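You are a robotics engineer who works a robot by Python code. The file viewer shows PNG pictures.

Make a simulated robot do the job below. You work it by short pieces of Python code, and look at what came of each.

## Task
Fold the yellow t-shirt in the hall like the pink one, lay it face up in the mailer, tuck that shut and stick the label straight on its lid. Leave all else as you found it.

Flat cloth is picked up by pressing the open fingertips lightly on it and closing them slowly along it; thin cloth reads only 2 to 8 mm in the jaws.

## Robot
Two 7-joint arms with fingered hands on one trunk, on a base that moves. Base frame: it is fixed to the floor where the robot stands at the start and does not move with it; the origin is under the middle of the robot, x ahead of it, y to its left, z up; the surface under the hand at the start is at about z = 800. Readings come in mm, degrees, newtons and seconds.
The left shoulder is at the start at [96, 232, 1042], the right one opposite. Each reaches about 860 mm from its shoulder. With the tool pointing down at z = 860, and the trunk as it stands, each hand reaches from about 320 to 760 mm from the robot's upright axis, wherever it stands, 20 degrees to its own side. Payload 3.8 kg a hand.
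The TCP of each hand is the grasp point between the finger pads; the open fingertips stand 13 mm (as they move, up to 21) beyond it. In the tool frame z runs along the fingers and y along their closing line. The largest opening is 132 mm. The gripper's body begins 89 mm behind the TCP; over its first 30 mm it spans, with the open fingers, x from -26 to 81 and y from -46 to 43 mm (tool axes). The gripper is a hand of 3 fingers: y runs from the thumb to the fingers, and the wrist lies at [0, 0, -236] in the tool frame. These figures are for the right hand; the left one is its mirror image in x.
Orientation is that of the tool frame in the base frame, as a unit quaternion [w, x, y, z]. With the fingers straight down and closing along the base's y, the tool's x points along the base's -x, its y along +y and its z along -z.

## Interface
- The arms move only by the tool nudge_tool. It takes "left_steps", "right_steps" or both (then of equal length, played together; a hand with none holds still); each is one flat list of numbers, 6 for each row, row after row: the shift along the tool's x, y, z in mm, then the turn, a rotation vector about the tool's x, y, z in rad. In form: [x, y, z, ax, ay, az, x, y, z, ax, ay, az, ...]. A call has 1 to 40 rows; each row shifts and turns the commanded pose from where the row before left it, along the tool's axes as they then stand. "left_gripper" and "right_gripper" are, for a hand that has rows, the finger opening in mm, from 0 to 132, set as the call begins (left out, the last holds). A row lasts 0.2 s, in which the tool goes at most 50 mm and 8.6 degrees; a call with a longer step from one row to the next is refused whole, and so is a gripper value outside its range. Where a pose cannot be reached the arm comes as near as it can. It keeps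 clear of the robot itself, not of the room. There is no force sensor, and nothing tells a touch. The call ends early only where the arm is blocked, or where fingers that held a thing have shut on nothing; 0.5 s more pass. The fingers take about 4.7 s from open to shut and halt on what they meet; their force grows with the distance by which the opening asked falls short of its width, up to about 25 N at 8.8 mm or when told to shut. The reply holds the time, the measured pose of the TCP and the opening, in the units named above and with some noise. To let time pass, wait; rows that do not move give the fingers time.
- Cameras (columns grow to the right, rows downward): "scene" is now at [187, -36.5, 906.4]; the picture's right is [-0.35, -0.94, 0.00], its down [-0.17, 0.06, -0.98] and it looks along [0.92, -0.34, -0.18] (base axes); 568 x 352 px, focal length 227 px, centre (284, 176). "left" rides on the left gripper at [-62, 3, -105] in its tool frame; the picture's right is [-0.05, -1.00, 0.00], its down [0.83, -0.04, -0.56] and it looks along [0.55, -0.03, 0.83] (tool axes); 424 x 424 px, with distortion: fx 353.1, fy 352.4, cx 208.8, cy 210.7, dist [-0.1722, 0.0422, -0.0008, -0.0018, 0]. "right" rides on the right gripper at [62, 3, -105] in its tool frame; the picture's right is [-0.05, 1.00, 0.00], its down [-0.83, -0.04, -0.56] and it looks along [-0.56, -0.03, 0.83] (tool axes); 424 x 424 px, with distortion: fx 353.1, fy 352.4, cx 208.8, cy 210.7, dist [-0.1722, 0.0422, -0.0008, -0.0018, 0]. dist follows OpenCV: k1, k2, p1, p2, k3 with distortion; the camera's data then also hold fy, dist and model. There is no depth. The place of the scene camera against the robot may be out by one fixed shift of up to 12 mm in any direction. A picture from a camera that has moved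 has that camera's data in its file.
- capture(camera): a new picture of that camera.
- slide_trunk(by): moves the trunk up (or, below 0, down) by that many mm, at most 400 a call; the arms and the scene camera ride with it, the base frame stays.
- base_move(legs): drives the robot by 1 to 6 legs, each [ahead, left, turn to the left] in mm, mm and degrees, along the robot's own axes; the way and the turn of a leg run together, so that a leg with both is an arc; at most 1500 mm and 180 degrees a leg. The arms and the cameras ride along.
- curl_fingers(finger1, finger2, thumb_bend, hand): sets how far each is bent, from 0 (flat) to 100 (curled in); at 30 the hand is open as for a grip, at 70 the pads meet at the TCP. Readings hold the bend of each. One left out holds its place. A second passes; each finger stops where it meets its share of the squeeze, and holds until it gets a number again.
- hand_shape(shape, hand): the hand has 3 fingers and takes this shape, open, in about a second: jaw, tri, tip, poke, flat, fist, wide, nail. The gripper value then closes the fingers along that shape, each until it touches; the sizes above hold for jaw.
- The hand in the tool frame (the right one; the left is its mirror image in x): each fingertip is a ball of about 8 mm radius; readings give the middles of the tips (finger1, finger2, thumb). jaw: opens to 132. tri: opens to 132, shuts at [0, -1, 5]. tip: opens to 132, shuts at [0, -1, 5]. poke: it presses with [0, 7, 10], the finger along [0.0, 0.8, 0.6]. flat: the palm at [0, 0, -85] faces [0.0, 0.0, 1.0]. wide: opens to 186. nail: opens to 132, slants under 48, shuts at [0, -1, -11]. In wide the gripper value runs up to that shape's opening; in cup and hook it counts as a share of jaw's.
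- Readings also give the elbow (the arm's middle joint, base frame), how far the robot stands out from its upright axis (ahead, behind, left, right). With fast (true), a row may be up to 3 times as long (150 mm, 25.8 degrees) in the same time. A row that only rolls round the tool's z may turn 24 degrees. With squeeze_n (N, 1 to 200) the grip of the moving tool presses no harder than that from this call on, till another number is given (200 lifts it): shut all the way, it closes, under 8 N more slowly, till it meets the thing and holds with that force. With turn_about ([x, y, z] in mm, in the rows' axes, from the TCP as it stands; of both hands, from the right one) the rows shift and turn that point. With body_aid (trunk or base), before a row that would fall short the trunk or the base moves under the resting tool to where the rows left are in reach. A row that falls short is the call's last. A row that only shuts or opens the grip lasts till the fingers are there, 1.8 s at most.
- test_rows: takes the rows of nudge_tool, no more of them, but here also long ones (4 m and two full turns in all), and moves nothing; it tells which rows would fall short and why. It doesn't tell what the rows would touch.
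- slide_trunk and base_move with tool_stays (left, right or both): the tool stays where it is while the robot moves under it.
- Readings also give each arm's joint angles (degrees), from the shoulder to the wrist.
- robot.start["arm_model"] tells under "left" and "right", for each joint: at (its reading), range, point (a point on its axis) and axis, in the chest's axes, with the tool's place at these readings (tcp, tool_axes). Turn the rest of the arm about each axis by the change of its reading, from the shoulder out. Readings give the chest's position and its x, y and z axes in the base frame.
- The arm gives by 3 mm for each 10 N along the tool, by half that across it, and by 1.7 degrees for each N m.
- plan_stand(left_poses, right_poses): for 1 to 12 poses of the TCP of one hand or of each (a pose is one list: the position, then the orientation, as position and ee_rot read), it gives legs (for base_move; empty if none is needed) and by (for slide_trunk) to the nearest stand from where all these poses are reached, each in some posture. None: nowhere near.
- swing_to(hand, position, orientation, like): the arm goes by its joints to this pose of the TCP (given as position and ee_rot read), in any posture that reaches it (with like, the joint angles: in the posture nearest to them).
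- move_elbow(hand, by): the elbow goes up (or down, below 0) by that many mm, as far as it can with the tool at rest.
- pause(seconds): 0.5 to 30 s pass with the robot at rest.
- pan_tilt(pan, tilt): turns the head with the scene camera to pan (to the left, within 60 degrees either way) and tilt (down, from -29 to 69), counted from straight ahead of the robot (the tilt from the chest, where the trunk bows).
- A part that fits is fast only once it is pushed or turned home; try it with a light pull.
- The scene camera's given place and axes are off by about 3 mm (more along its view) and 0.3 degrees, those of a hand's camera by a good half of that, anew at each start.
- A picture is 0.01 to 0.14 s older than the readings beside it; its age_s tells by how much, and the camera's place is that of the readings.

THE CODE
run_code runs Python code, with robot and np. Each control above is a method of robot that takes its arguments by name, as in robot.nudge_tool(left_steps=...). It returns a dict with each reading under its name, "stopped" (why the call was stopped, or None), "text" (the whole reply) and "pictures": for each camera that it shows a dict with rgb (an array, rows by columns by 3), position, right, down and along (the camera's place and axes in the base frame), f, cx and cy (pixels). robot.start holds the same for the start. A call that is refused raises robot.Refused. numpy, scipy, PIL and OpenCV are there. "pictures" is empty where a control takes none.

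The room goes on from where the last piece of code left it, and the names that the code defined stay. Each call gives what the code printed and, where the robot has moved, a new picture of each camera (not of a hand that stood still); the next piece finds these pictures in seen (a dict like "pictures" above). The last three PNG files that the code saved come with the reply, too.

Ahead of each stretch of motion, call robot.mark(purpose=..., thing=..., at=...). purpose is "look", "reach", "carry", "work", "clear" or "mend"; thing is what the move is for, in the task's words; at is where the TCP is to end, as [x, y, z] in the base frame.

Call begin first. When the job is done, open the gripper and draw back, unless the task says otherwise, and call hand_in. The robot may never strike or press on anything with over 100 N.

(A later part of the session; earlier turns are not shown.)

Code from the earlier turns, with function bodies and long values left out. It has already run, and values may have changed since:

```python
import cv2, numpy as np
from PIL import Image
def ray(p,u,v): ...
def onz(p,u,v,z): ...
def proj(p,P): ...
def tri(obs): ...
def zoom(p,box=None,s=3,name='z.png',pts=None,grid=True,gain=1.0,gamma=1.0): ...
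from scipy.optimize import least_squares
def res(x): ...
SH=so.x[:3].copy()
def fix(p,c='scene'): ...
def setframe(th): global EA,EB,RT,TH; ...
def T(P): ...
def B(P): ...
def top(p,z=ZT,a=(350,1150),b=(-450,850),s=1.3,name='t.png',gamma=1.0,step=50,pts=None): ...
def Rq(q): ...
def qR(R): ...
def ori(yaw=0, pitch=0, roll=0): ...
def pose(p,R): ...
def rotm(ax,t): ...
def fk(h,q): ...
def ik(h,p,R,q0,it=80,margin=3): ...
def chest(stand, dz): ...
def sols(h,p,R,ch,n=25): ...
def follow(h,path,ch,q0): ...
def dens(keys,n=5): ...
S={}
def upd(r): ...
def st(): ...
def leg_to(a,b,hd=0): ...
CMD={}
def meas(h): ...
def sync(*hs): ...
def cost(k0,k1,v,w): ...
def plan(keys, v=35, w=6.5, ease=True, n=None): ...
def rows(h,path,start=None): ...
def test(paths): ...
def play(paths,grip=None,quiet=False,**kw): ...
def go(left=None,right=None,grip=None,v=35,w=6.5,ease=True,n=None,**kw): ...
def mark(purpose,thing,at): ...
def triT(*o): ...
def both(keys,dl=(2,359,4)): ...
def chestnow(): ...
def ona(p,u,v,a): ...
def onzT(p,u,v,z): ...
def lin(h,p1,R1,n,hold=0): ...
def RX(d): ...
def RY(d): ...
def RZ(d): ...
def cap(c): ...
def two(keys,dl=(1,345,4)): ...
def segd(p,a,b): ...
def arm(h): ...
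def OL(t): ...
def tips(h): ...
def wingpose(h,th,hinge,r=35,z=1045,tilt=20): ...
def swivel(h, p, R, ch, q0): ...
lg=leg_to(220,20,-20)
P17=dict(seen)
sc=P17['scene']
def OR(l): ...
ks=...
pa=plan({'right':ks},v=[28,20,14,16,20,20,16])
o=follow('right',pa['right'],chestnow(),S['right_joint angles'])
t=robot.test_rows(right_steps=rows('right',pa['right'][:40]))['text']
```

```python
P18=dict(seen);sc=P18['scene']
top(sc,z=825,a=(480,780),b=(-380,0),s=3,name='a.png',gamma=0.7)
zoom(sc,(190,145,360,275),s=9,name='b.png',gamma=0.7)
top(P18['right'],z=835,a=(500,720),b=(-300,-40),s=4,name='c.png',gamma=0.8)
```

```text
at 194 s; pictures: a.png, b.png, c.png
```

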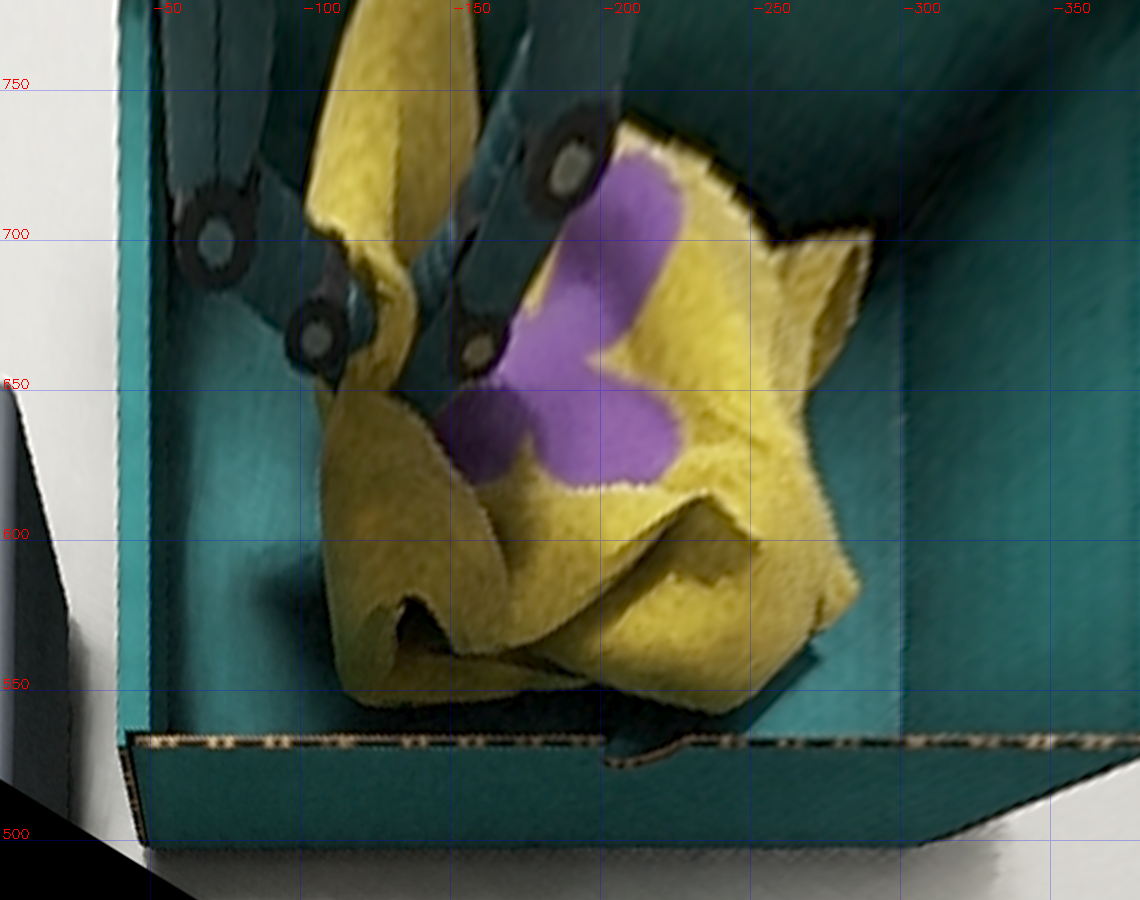

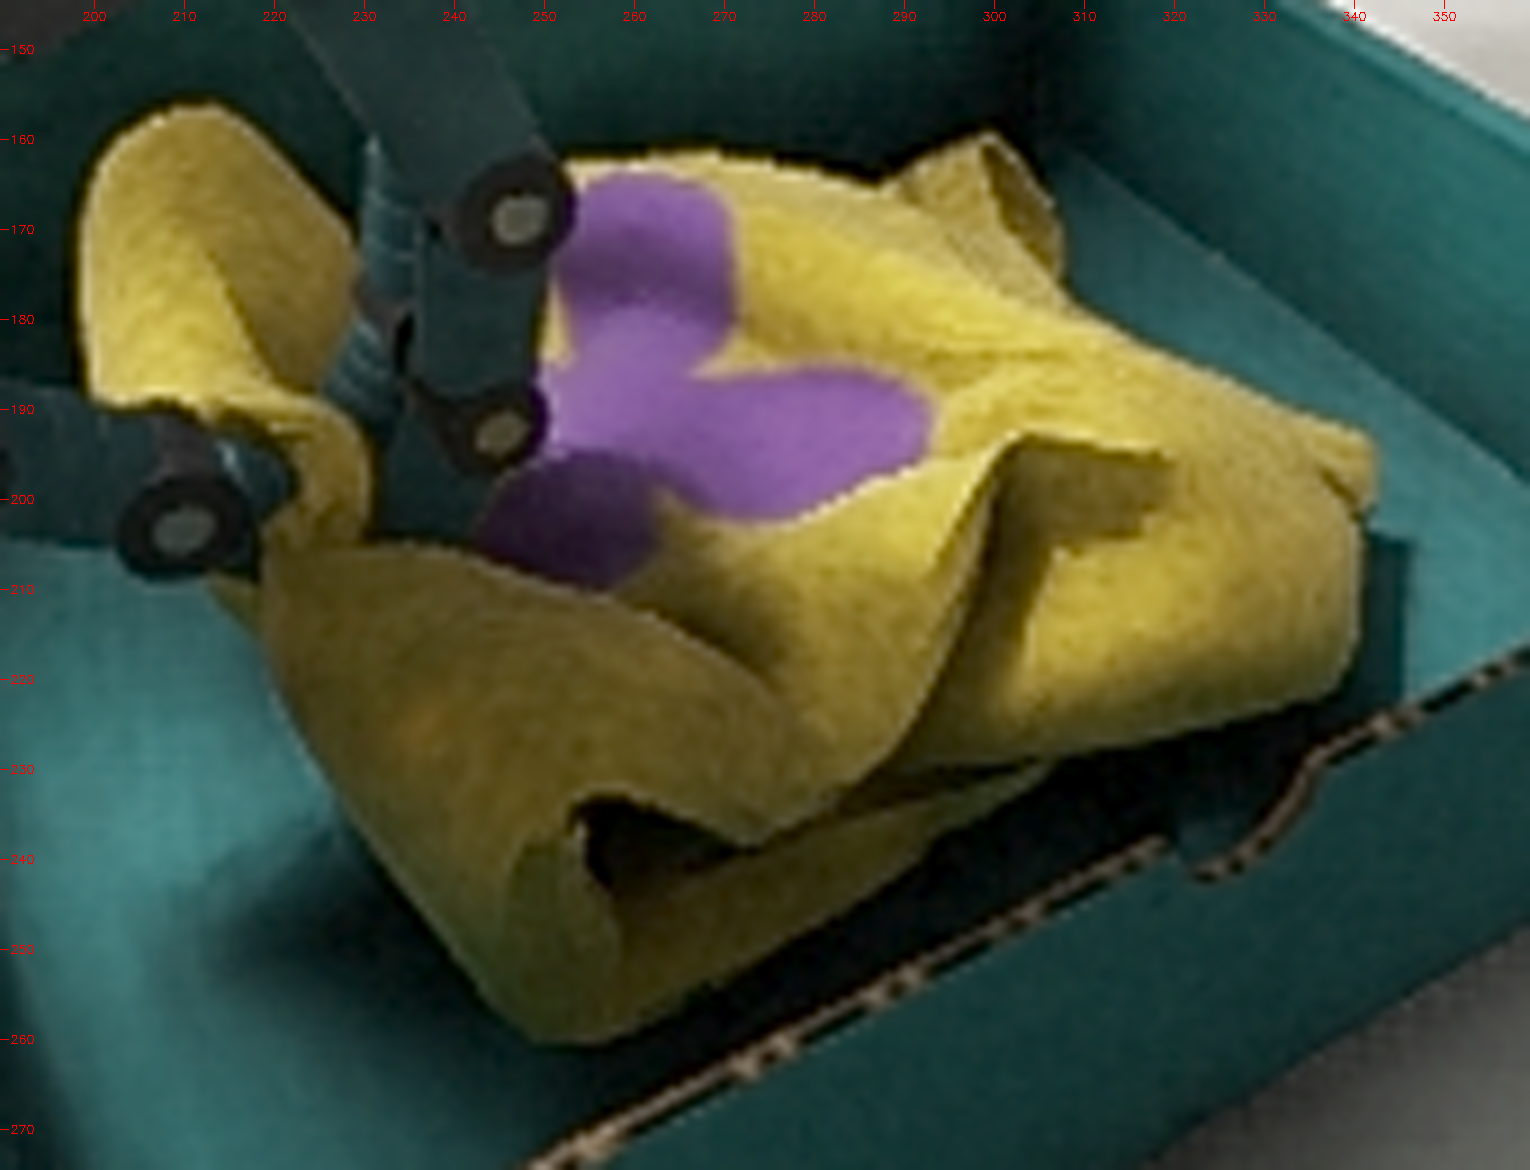

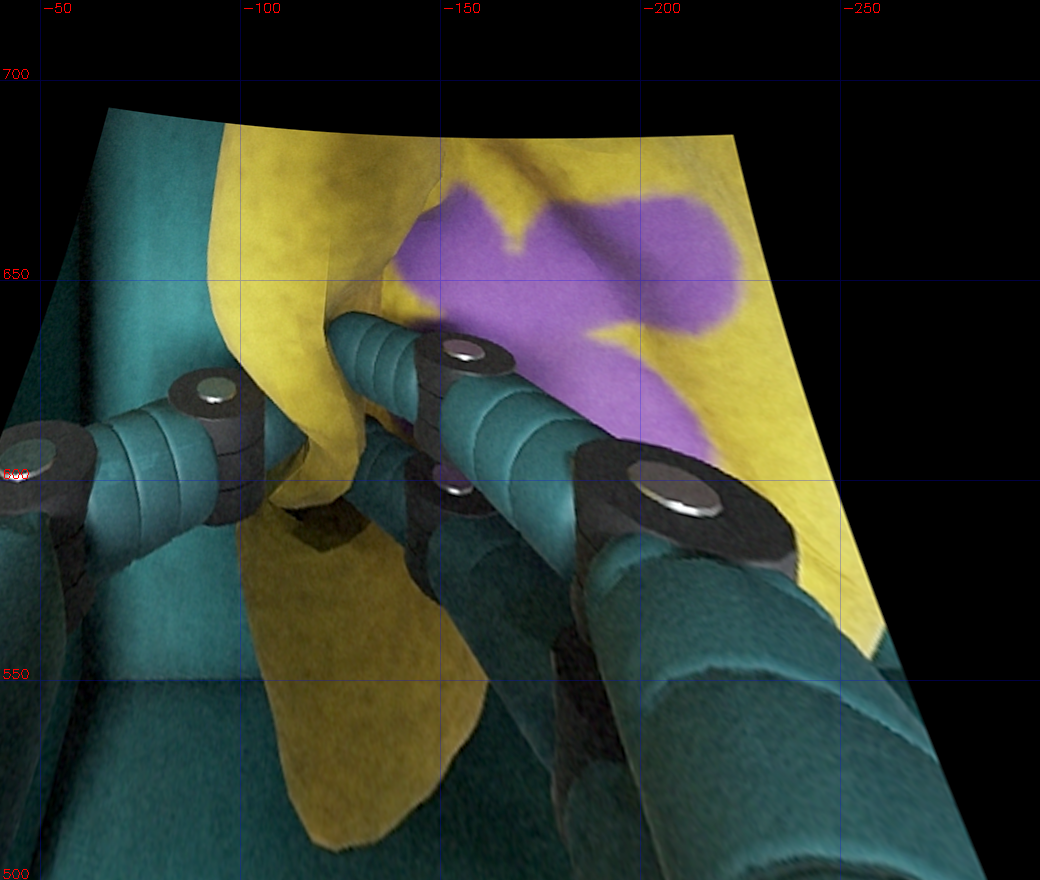

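```python
mark('clear','yellow t-shirt',[640,-170,1000])
r=play({'right':lin('right',[628,-126,866],OR(12),7)},grip={'right':45},quiet=True)
r=go(right=[([628,-118,905],OR(8)),([660,-180,985],RY(-20)@ori(yaw=-90))],grip={'right':110},v=20)
P19={c:cap(c) for c in('scene','right')}
top(P19['right'],z=825,a=(500,760),b=(-350,-30),s=3.5,name='a.png',gamma=0.8,step=20)
zoom(P19['scene'],(170,135,380,300),s=7,name='b.png',gamma=0.7)
```

```text
left [ 763.9  272.8 1149.4] z [0.0, -0.0, -1.0] y [1.0, 0.01, 0.0] w 40.0 elb [ 559.6  448.3 1256. ] q [78.5, 85.1, -40.9, 89.8, -80.3, 114.9, -132.6]
right [ 659.5 -180.1  984.8] z [0.34, 0.0, -0.94] y [0.0, -1.0, -0.0] w 109.5 elb [ 407.6 -420.2 1257. ] q [100.1, 47.5, -84.0, 107.8, -100.4, 70.3, -24.9]
base [219.7  14.7] -19.8 trunk [-481.0, 0.0] t 198.7 stopped None
right err [-0.5 -0.1 -0.2] 0.1 tips [[12.9, 61.9, 6.5], [-13.0, 62.0, 5.0], [-0.5, -63.5, 4.7]]
at 199 s; pictures: scene, right, a.png, b.png
```

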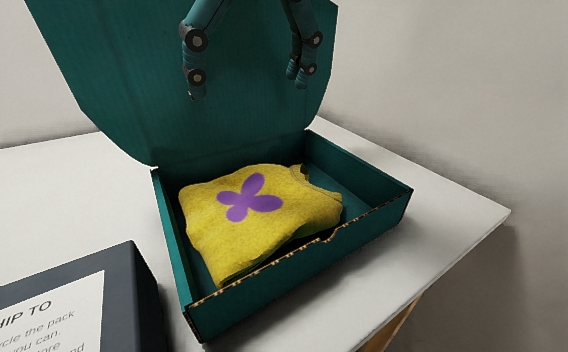

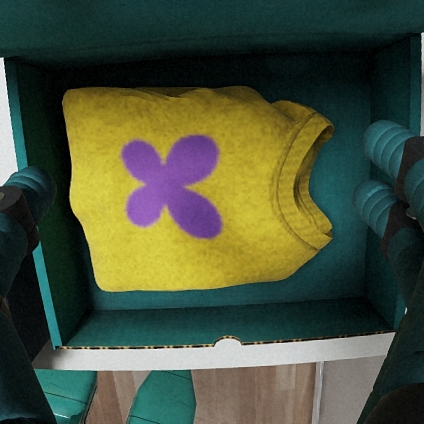

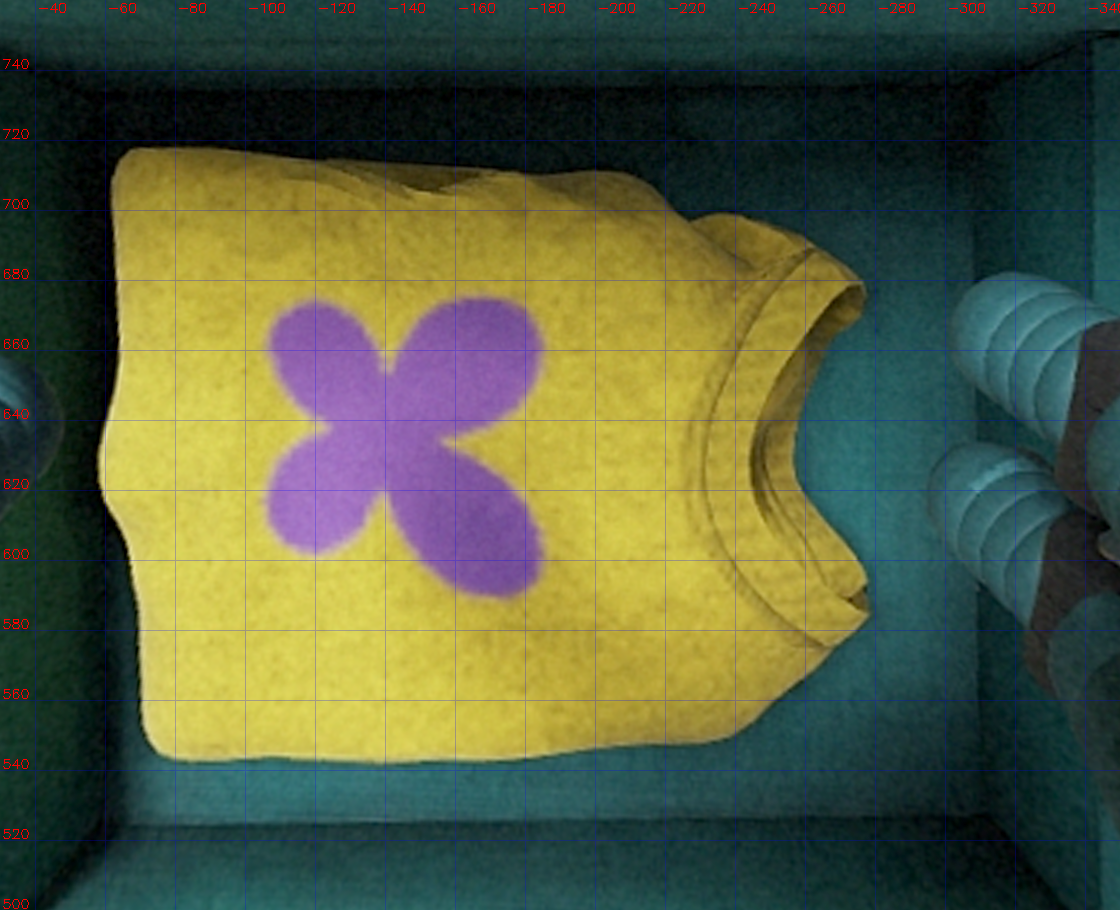

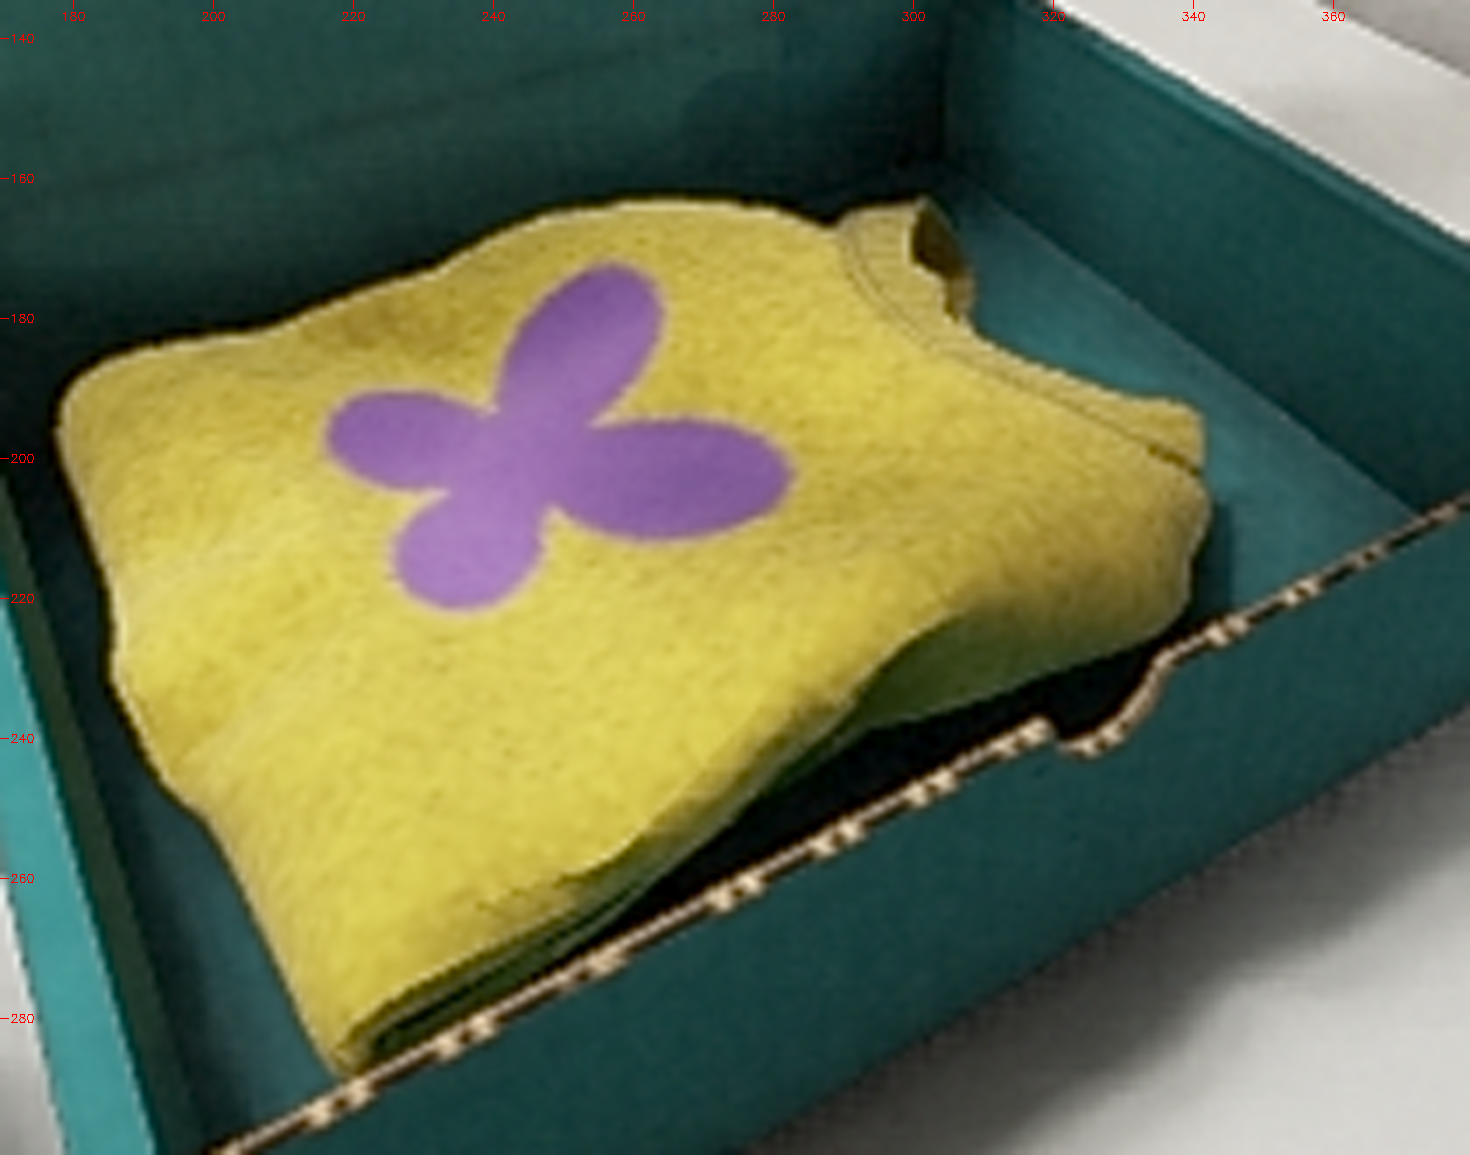

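```python
sc,rc=P19['scene'],P19['right']
def blobs(p):
    im=p['rgb'].astype(int);m=((im[...,2]>im[...,1]+25)&(im[...,0]>im[...,1]+10)).astype(np.uint8);return m
uv=proj(fix(sc),B(tips('right')));print(uv)
zoom(sc,(170,40,330,120),s=8,name='a.png',pts=uv,gamma=0.6)
zoom(rc,(50,70,350,310),s=4,name='b.png',gamma=0.7)
for n,a,b in [('notch far',(240.5,193),(163,163)),('notch near',(247.5,207),(163,206)),('notch collar',(253,195.5),(185,187)),('notch fold',(234,205),(143,186)),('collar near tip',(341,193),(332,237)),('collar far tip',(301.5,163),(333,126)),('neck mid',(304,184),(273,190)),('boxFL',(184,305),(52,346))]:
    print(n,triT((sc,*a),(rc,*b)))
```

```text
[[287.2  76.6]
 [297.5  86.4]
 [195.2  94.7]]
notch far (array([ 653.8, -145.3,  836.5]), [3.4, 3.4])
notch near (array([ 620.2, -142.1,  836.5]), [2.9, 2.9])
notch collar (array([ 635.4, -159.3,  838.6]), [1.4, 1.4])
notch fold (array([ 636.4, -128. ,  834.5]), [3.6, 3.6])
collar near tip (array([ 583.8, -281. ,  826. ]), [3.2, 3.2])
collar far tip (array([ 677.4, -274.8,  833.9]), [0.9, 0.9])
neck mid (array([ 625.5, -233.9,  834.2]), [8.5, 8.5])
boxFL (array([512.8, -43.8, 866.9]), [3.2, 3.2])
at 199 s; pictures: a.png, b.png
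```

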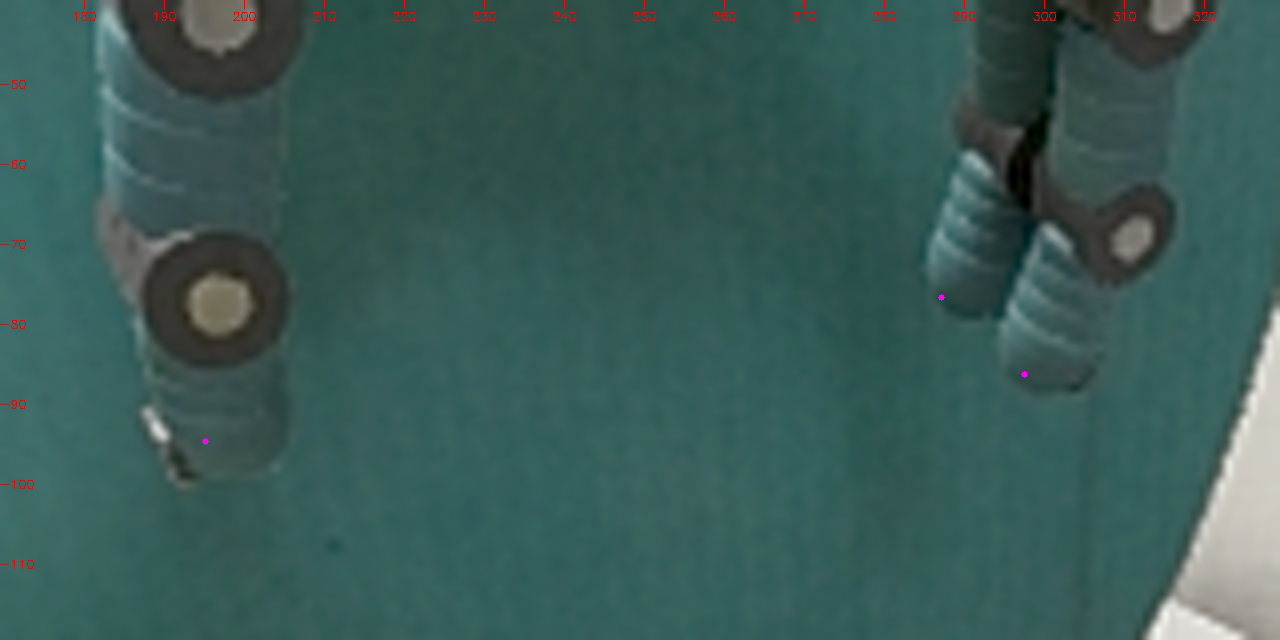

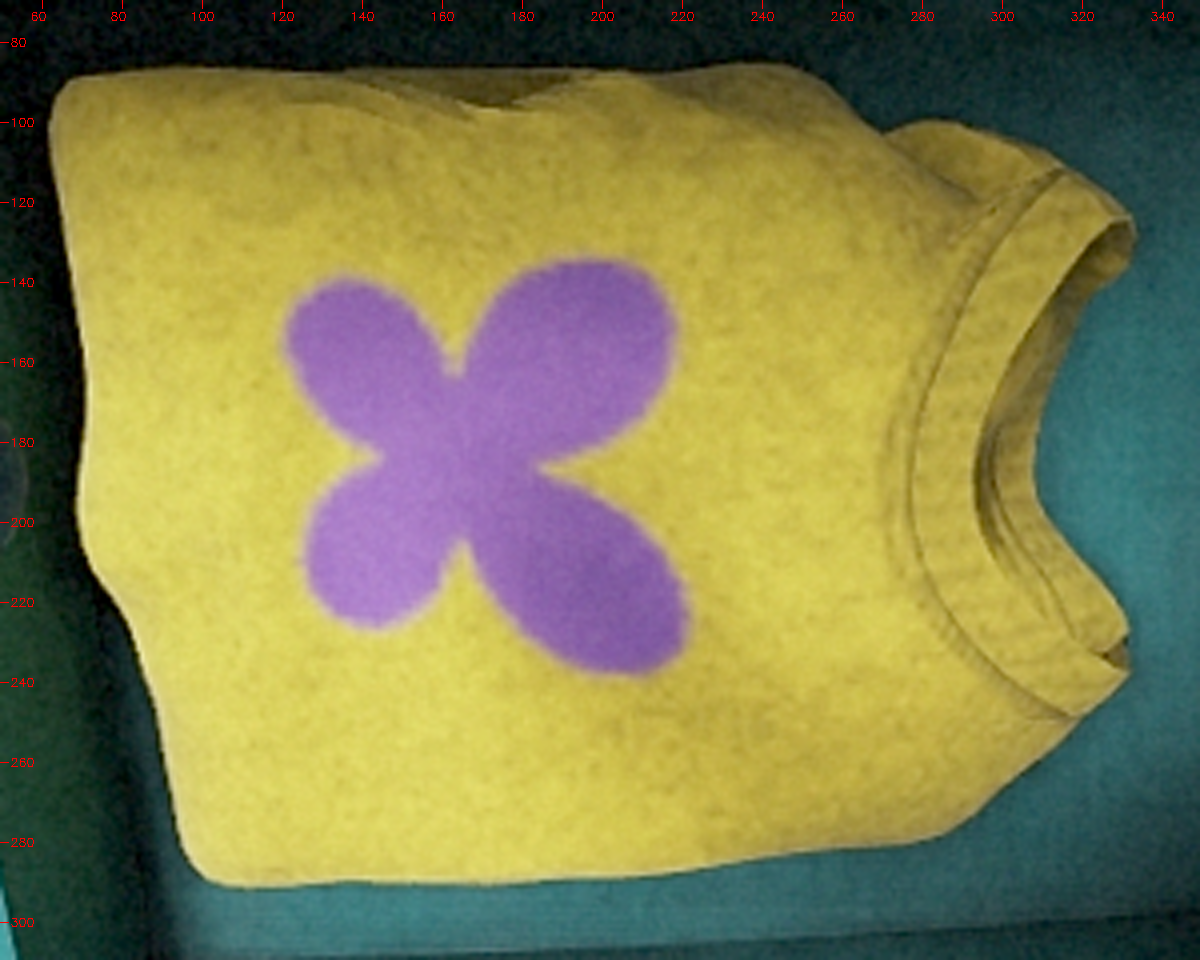

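```python
R0=ori(yaw=-90)
mark('work','yellow t-shirt',[629,-180,828])
r=go(right=[([633,-166,900],R0),([631,-163,850],R0),([631,-163,828],R0)],v=[25,18,8],quiet=True);print(meas('right')[0]-CMD['right'][0])
r=go(right=[([629,-181,828],R0)],n=4,quiet=True)
mark('clear','yellow t-shirt',[660,-200,1000])
r=go(right=[([629,-181,870],R0),([660,-200,1000],RY(-18)@R0)],v=[16,28])
P20={c:cap(c) for c in('scene','right')}
top(P20['right'],z=828,a=(500,760),b=(-350,-30),s=3.5,name='a.png',gamma=0.8,step=20)
zoom(P20['scene'],(170,135,380,300),s=7,name='b.png',gamma=0.7)
```

```text
[-0.7  0.   0.2]
left [ 763.8  272.6 1149.5] z [0.0, -0.0, -1.0] y [1.0, 0.01, 0.0] w 40.0 elb [ 559.6  448.3 1256. ] q [78.5, 85.1, -40.9, 89.8, -80.3, 114.9, -132.6]
right [ 659.6 -199.9  999.7] z [0.31, 0.0, -0.95] y [-0.0, -1.0, -0.0] w 110.6 elb [ 398.  -428.8 1265.9] q [101.3, 50.1, -83.6, 106.0, -95.6, 71.1, -29.9]
base [219.6  14.7] -19.8 trunk [-481.0, 0.0] t 205.3 stopped None
right err [-0.4  0.1 -0.3] 0.2 tips [[10.9, 64.0, 5.6], [-11.9, 63.1, 5.2], [0.1, -64.5, 3.1]]
at 205 s; pictures: scene, right, a.png, b.png
```

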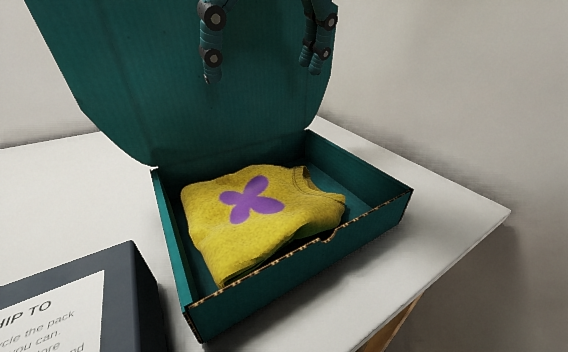

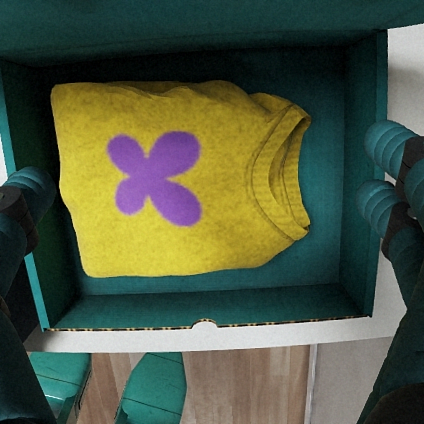

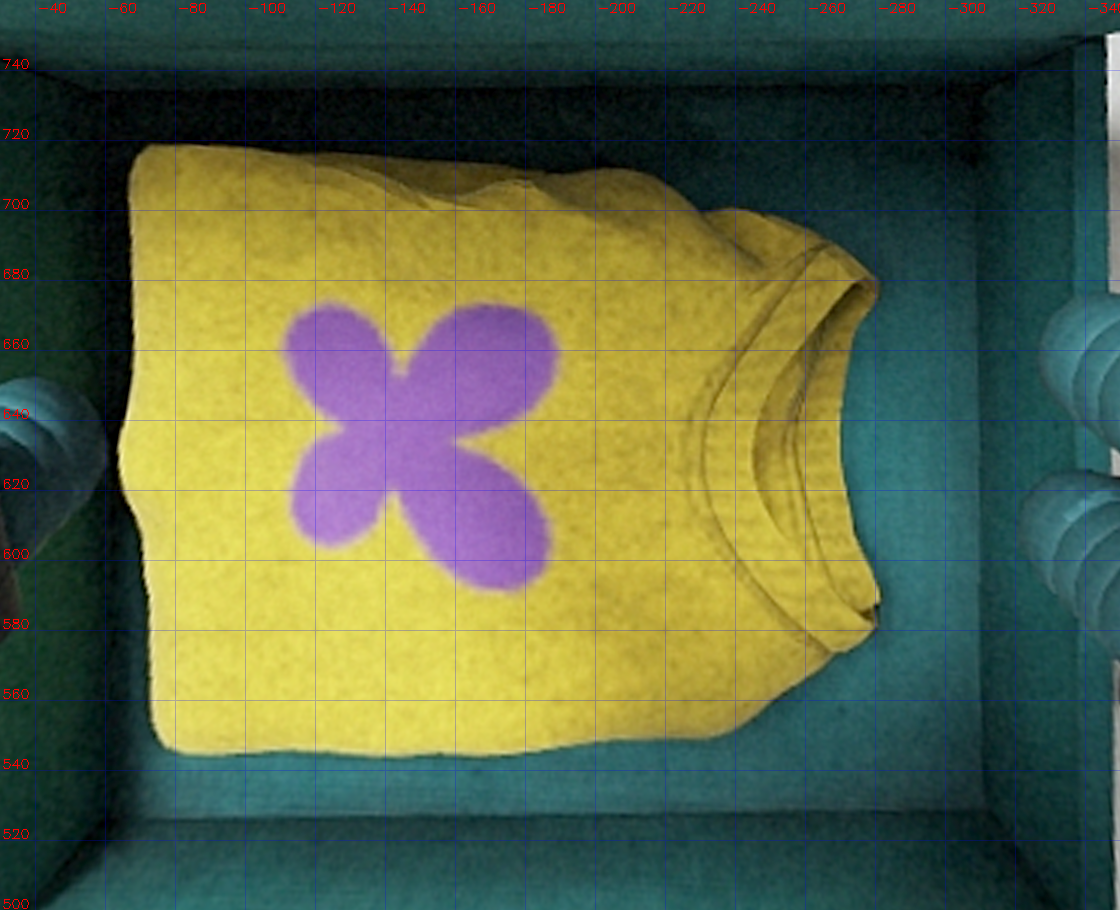

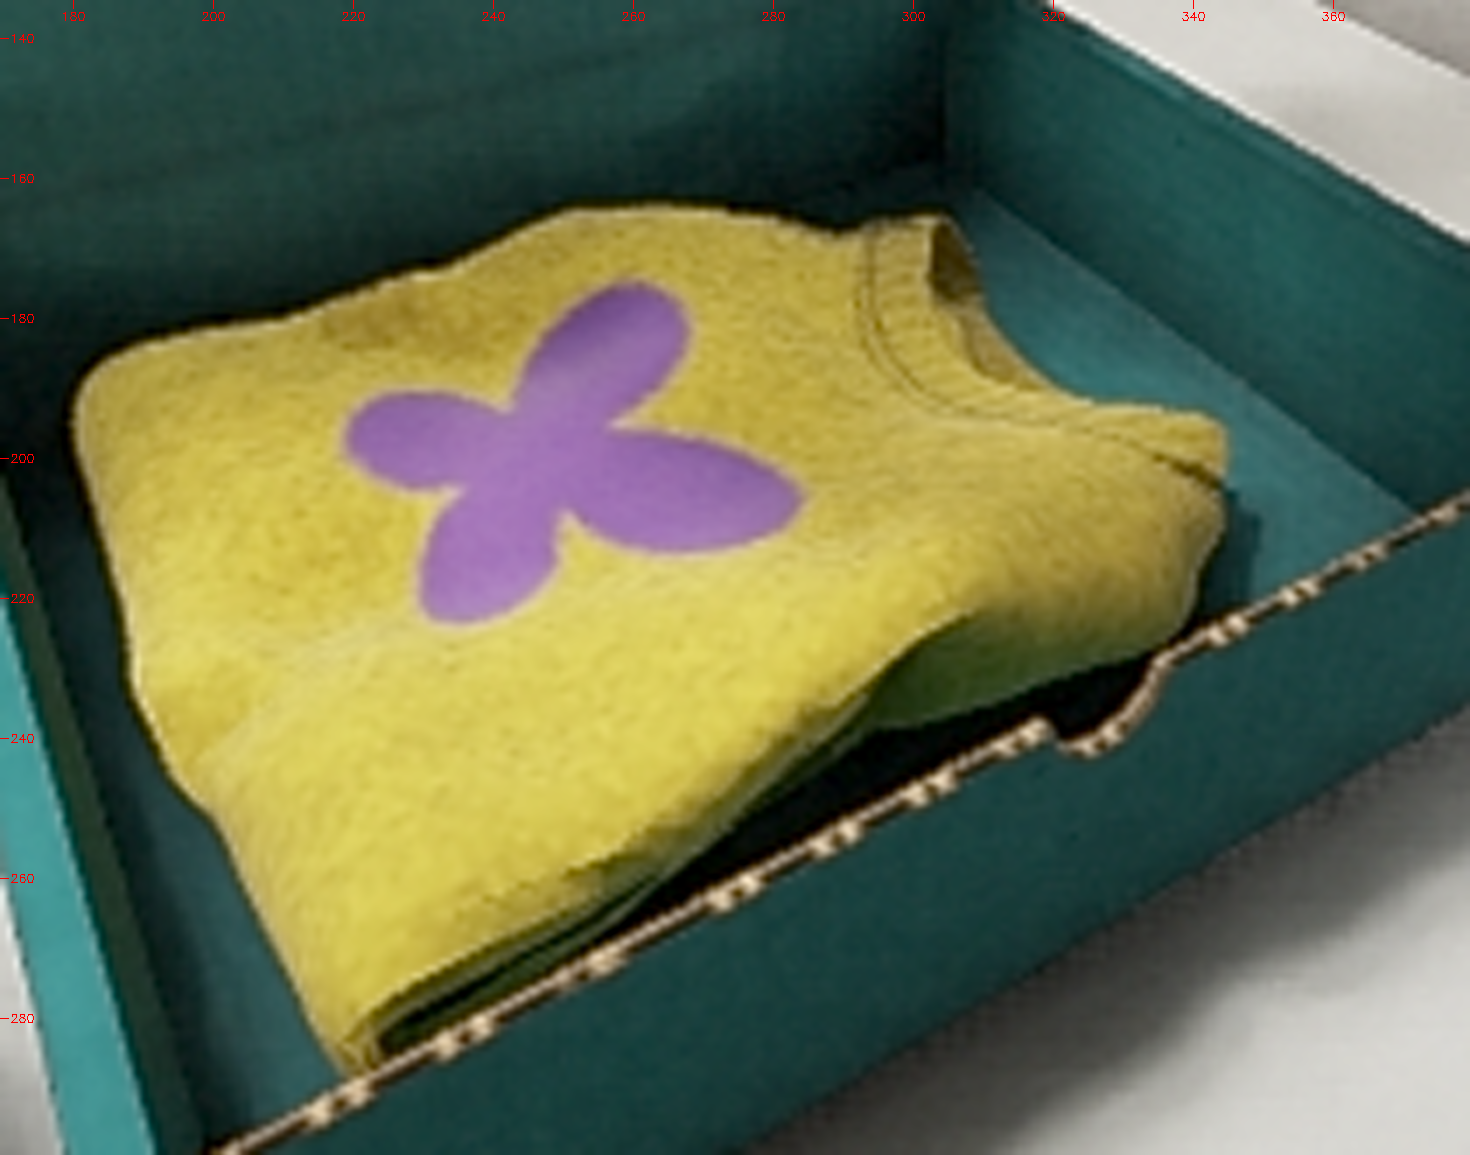

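```python
mark('look','mailer',meas('right')[0])
upd(robot.pan_tilt(pan=-6,tilt=19))
sc=cap('scene');P21={'scene':sc}
uv=proj(fix(sc),B(tips('right')));print(uv, T(fix(sc)['position']))
zoom(sc,(60,0,440,352),s=4,name='a.png',gamma=0.6,pts=uv)
```

```text
[[331.3 155.2]
 [340.  163.3]
 [249.2 168.7]] [ 408.3  -61.2 1076.9]
at 206 s; pictures: scene, a.png
```

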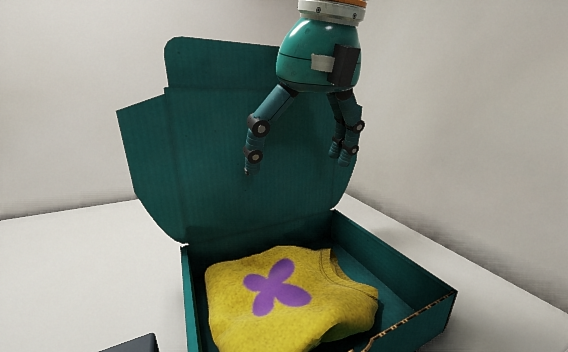

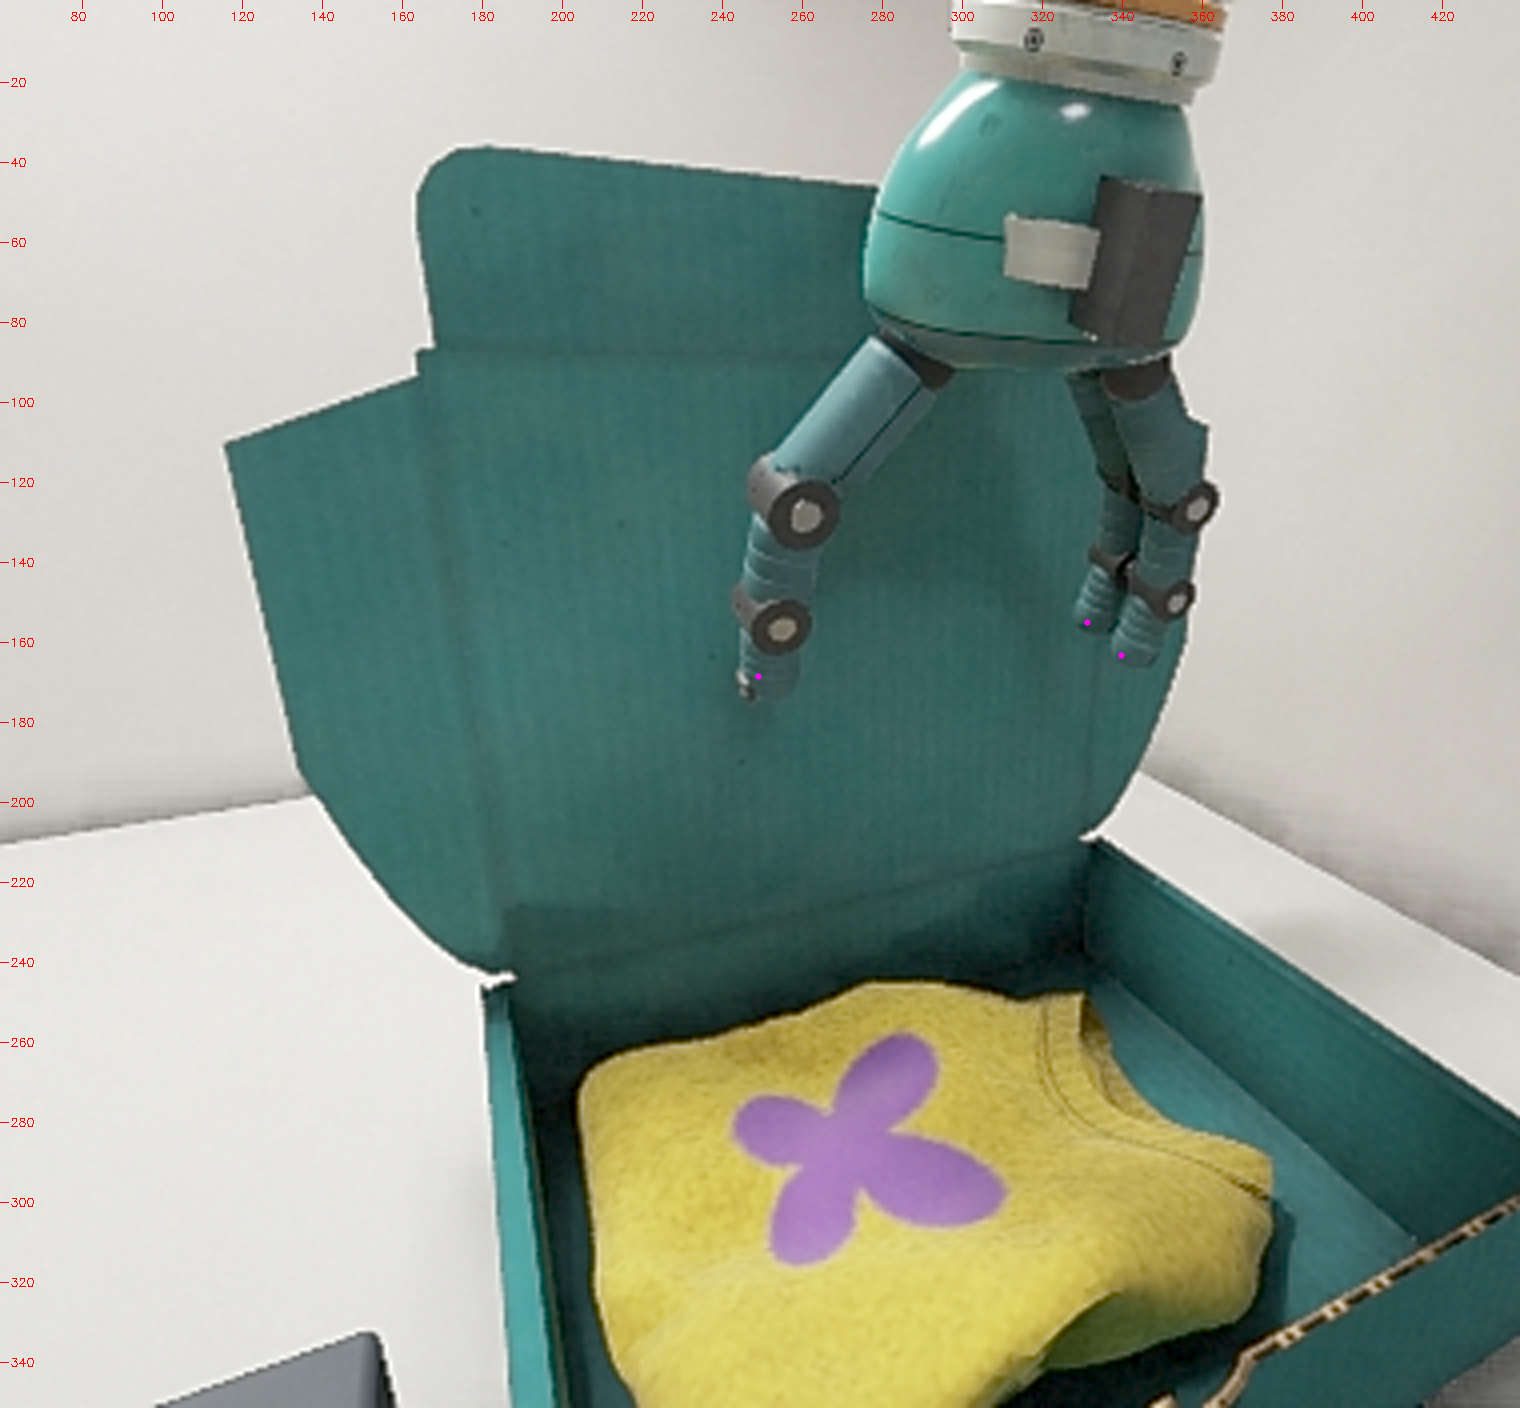

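```python
def crops(items,name,half=14,s=9,gamma=0.55):
    ims=[]
    for p,(u,v) in items:
        im=np.pad(p['rgb'],((40,40),(40,40),(0,0)));u0,v0=int(round(u)),int(round(v))
        c=im[v0-half+40:v0+half+41,u0-half+40:u0+half+41].astype(np.float32);c=(255*(c/255)**gamma).astype(np.uint8)
        c=np.ascontiguousarray(cv2.resize(c,None,fx=s,fy=s,interpolation=cv2.INTER_CUBIC))
        x,y=int((u-u0+half+.5)*s),int((v-v0+half+.5)*s);cv2.circle(c,(x,y),2,(255,0,0),-1);cv2.putText(c,f'{u:.1f},{v:.1f}',(2,12),0,0.45,(255,0,0),1)
        ims.append(np.pad(c,((2,2),(2,2),(0,0))))
    n=5;ims+=[ims[0]*0]*(-len(ims)%n)
    Image.fromarray(np.vstack([np.hstack(ims[i:i+n]) for i in range(0,len(ims),n)])).save(name)
r19,r20,s20,s21=P19['right'],P20['right'],P20['scene'],P21['scene']
crops([(r19,(52,346)),(r20,(45,330)),(s20,(184,305)),(r20,(372,317)),(s20,(413,190)),(s21,(458,291)),(r20,(388,30)),(r19,(421,35)),(s20,(308,129)),(s21,(335,209)),(r20,(205,320)),(r19,(229,338)),(s20,(326,241)),(r19,(4,57)),(s21,(180,246))],'a.png')
```

```text
at 206 s; pictures: a.png
```

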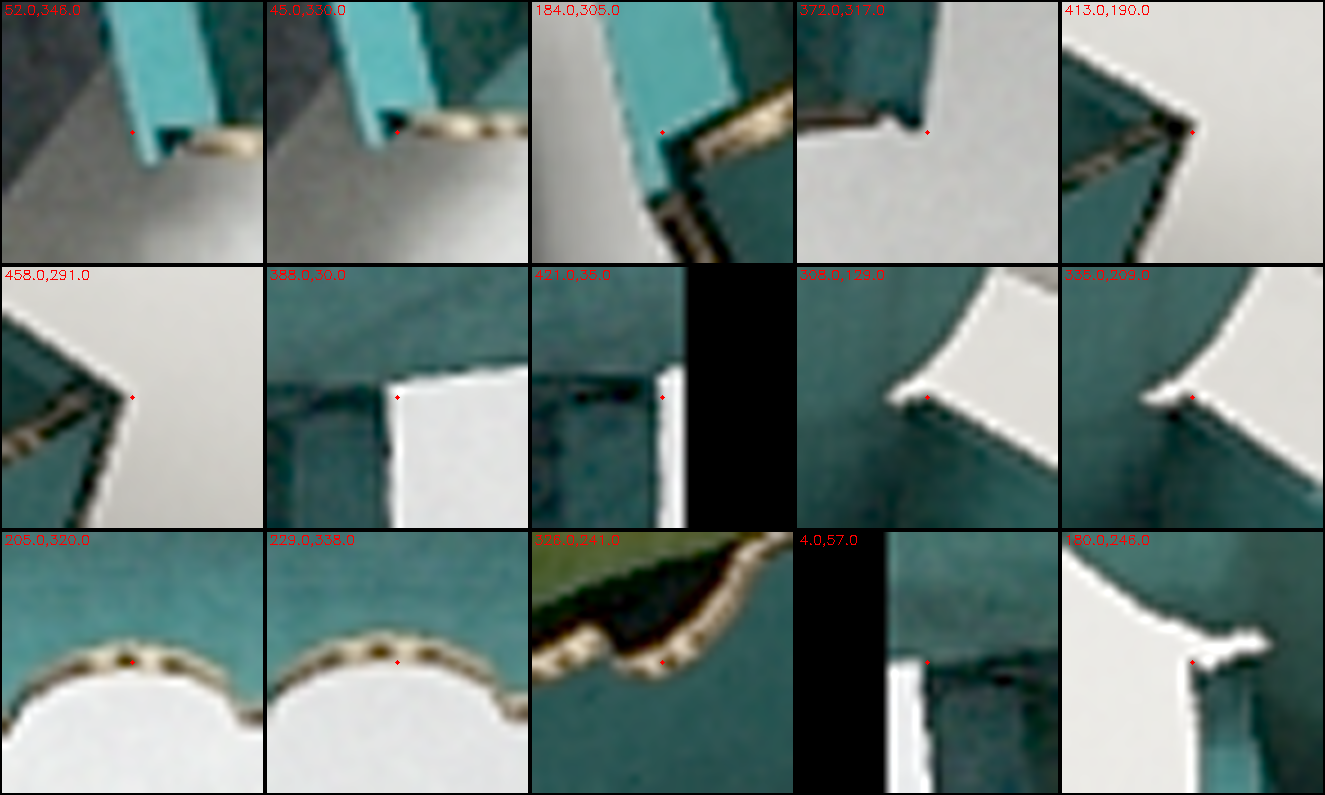

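```python
C={'r19':r19,'r20':r20,'s20':s20,'s21':s21}
obs={'FL':dict(r19=(53.3,349.7),r20=(42,331.8),s20=(182.3,313)),'FR':dict(r20=(371.3,317),s20=(413.3,189.5),s21=(457.5,291)),
'BR':dict(r20=(387,29),r19=(420.3,33),s20=(308,129),s21=(335,209)),'BL':dict(r19=(3.5,57),s21=(179.7,246))}
known=[(B(t),uv) for t,uv in zip(tips('right'),[(334,152.5),(343.5,160.5),(251.5,167)])]
names=list(obs);X0=np.array([tri([(fix(C[c]),*uv) for c,uv in obs[n].items()])[0] for n in names])
def res(x):
    sh=x[:3];e=[]
    for n,P in zip(names,x[3:].reshape(-1,3)):
        for c,uv in obs[n].items(): e+=list((proj(C[c],P-(sh if c[0]=='s' else 0))[0]-uv))
    for P,uv in known: e+=list(proj(s21,P-sh)[0]-uv)
    return np.array(e)
so=least_squares(res,np.r_[SH,X0.ravel()]);print(T(SH),T(so.x[:3]),np.abs(so.fun).max())
for n,P in zip(names,so.x[3:].reshape(-1,3)):print(n,T(P))
SH0=SH.copy();SH=so.x[:3].copy()
def front(p,a=740,b=(-400,40),z=(780,1180),s=2.5,name='f.png',gamma=0.6,step=20):
    p=fix(p);W=int((b[1]-b[0])*s);H=int((z[1]-z[0])*s)
    bb,zz=np.meshgrid(b[1]-np.arange(W)/s,z[1]-np.arange(H)/s)
    uv=proj(p,B(np.stack([np.full(bb.size,a),bb.ravel(),zz.ravel()],1))).astype(np.float32)
    im=cv2.remap(p['rgb'],uv[:,0].reshape(H,W),uv[:,1].reshape(H,W),cv2.INTER_CUBIC);im=np.ascontiguousarray((255*(im/255.)**gamma).astype(np.uint8));ov=im.copy()
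    for x in range(int(np.ceil(z[0]/step))*step,int(z[1]),step):
        Y=int((z[1]-x)*s);cv2.line(ov,(0,Y),(W,Y),(0,0,255),1)
        for o in(im,ov):cv2.putText(o,str(x),(2,Y-2),0,0.4,(255,0,0),1)
    for y in range(int(np.ceil(b[0]/step))*step,int(b[1]),step):
        X=int((b[1]-y)*s);cv2.line(ov,(X,0),(X,H),(0,0,255),1)
        for o in(im,ov):cv2.putText(o,str(y),(X+2,12),0,0.4,(255,0,0),1)
    Image.fromarray(cv2.addWeighted(im,0.8,ov,0.2,0)).save(name)
front(s21,a=743,name='a.png',s=3)
front(s20,a=743,name='b.png',s=2,b=(-420,-100),z=(840,1120))
```

```text
[-9.3  1.8 -4.5] [-9.6  7.  -6.6] 1.7383390076001604
FL [506.8 -38.8 862.9]
FR [ 508.8 -332.7  858.9]
BR [ 743.  -331.4  858.5]
BL [740.1 -37.7 862.9]
at 206 s; pictures: a.png, b.png
```

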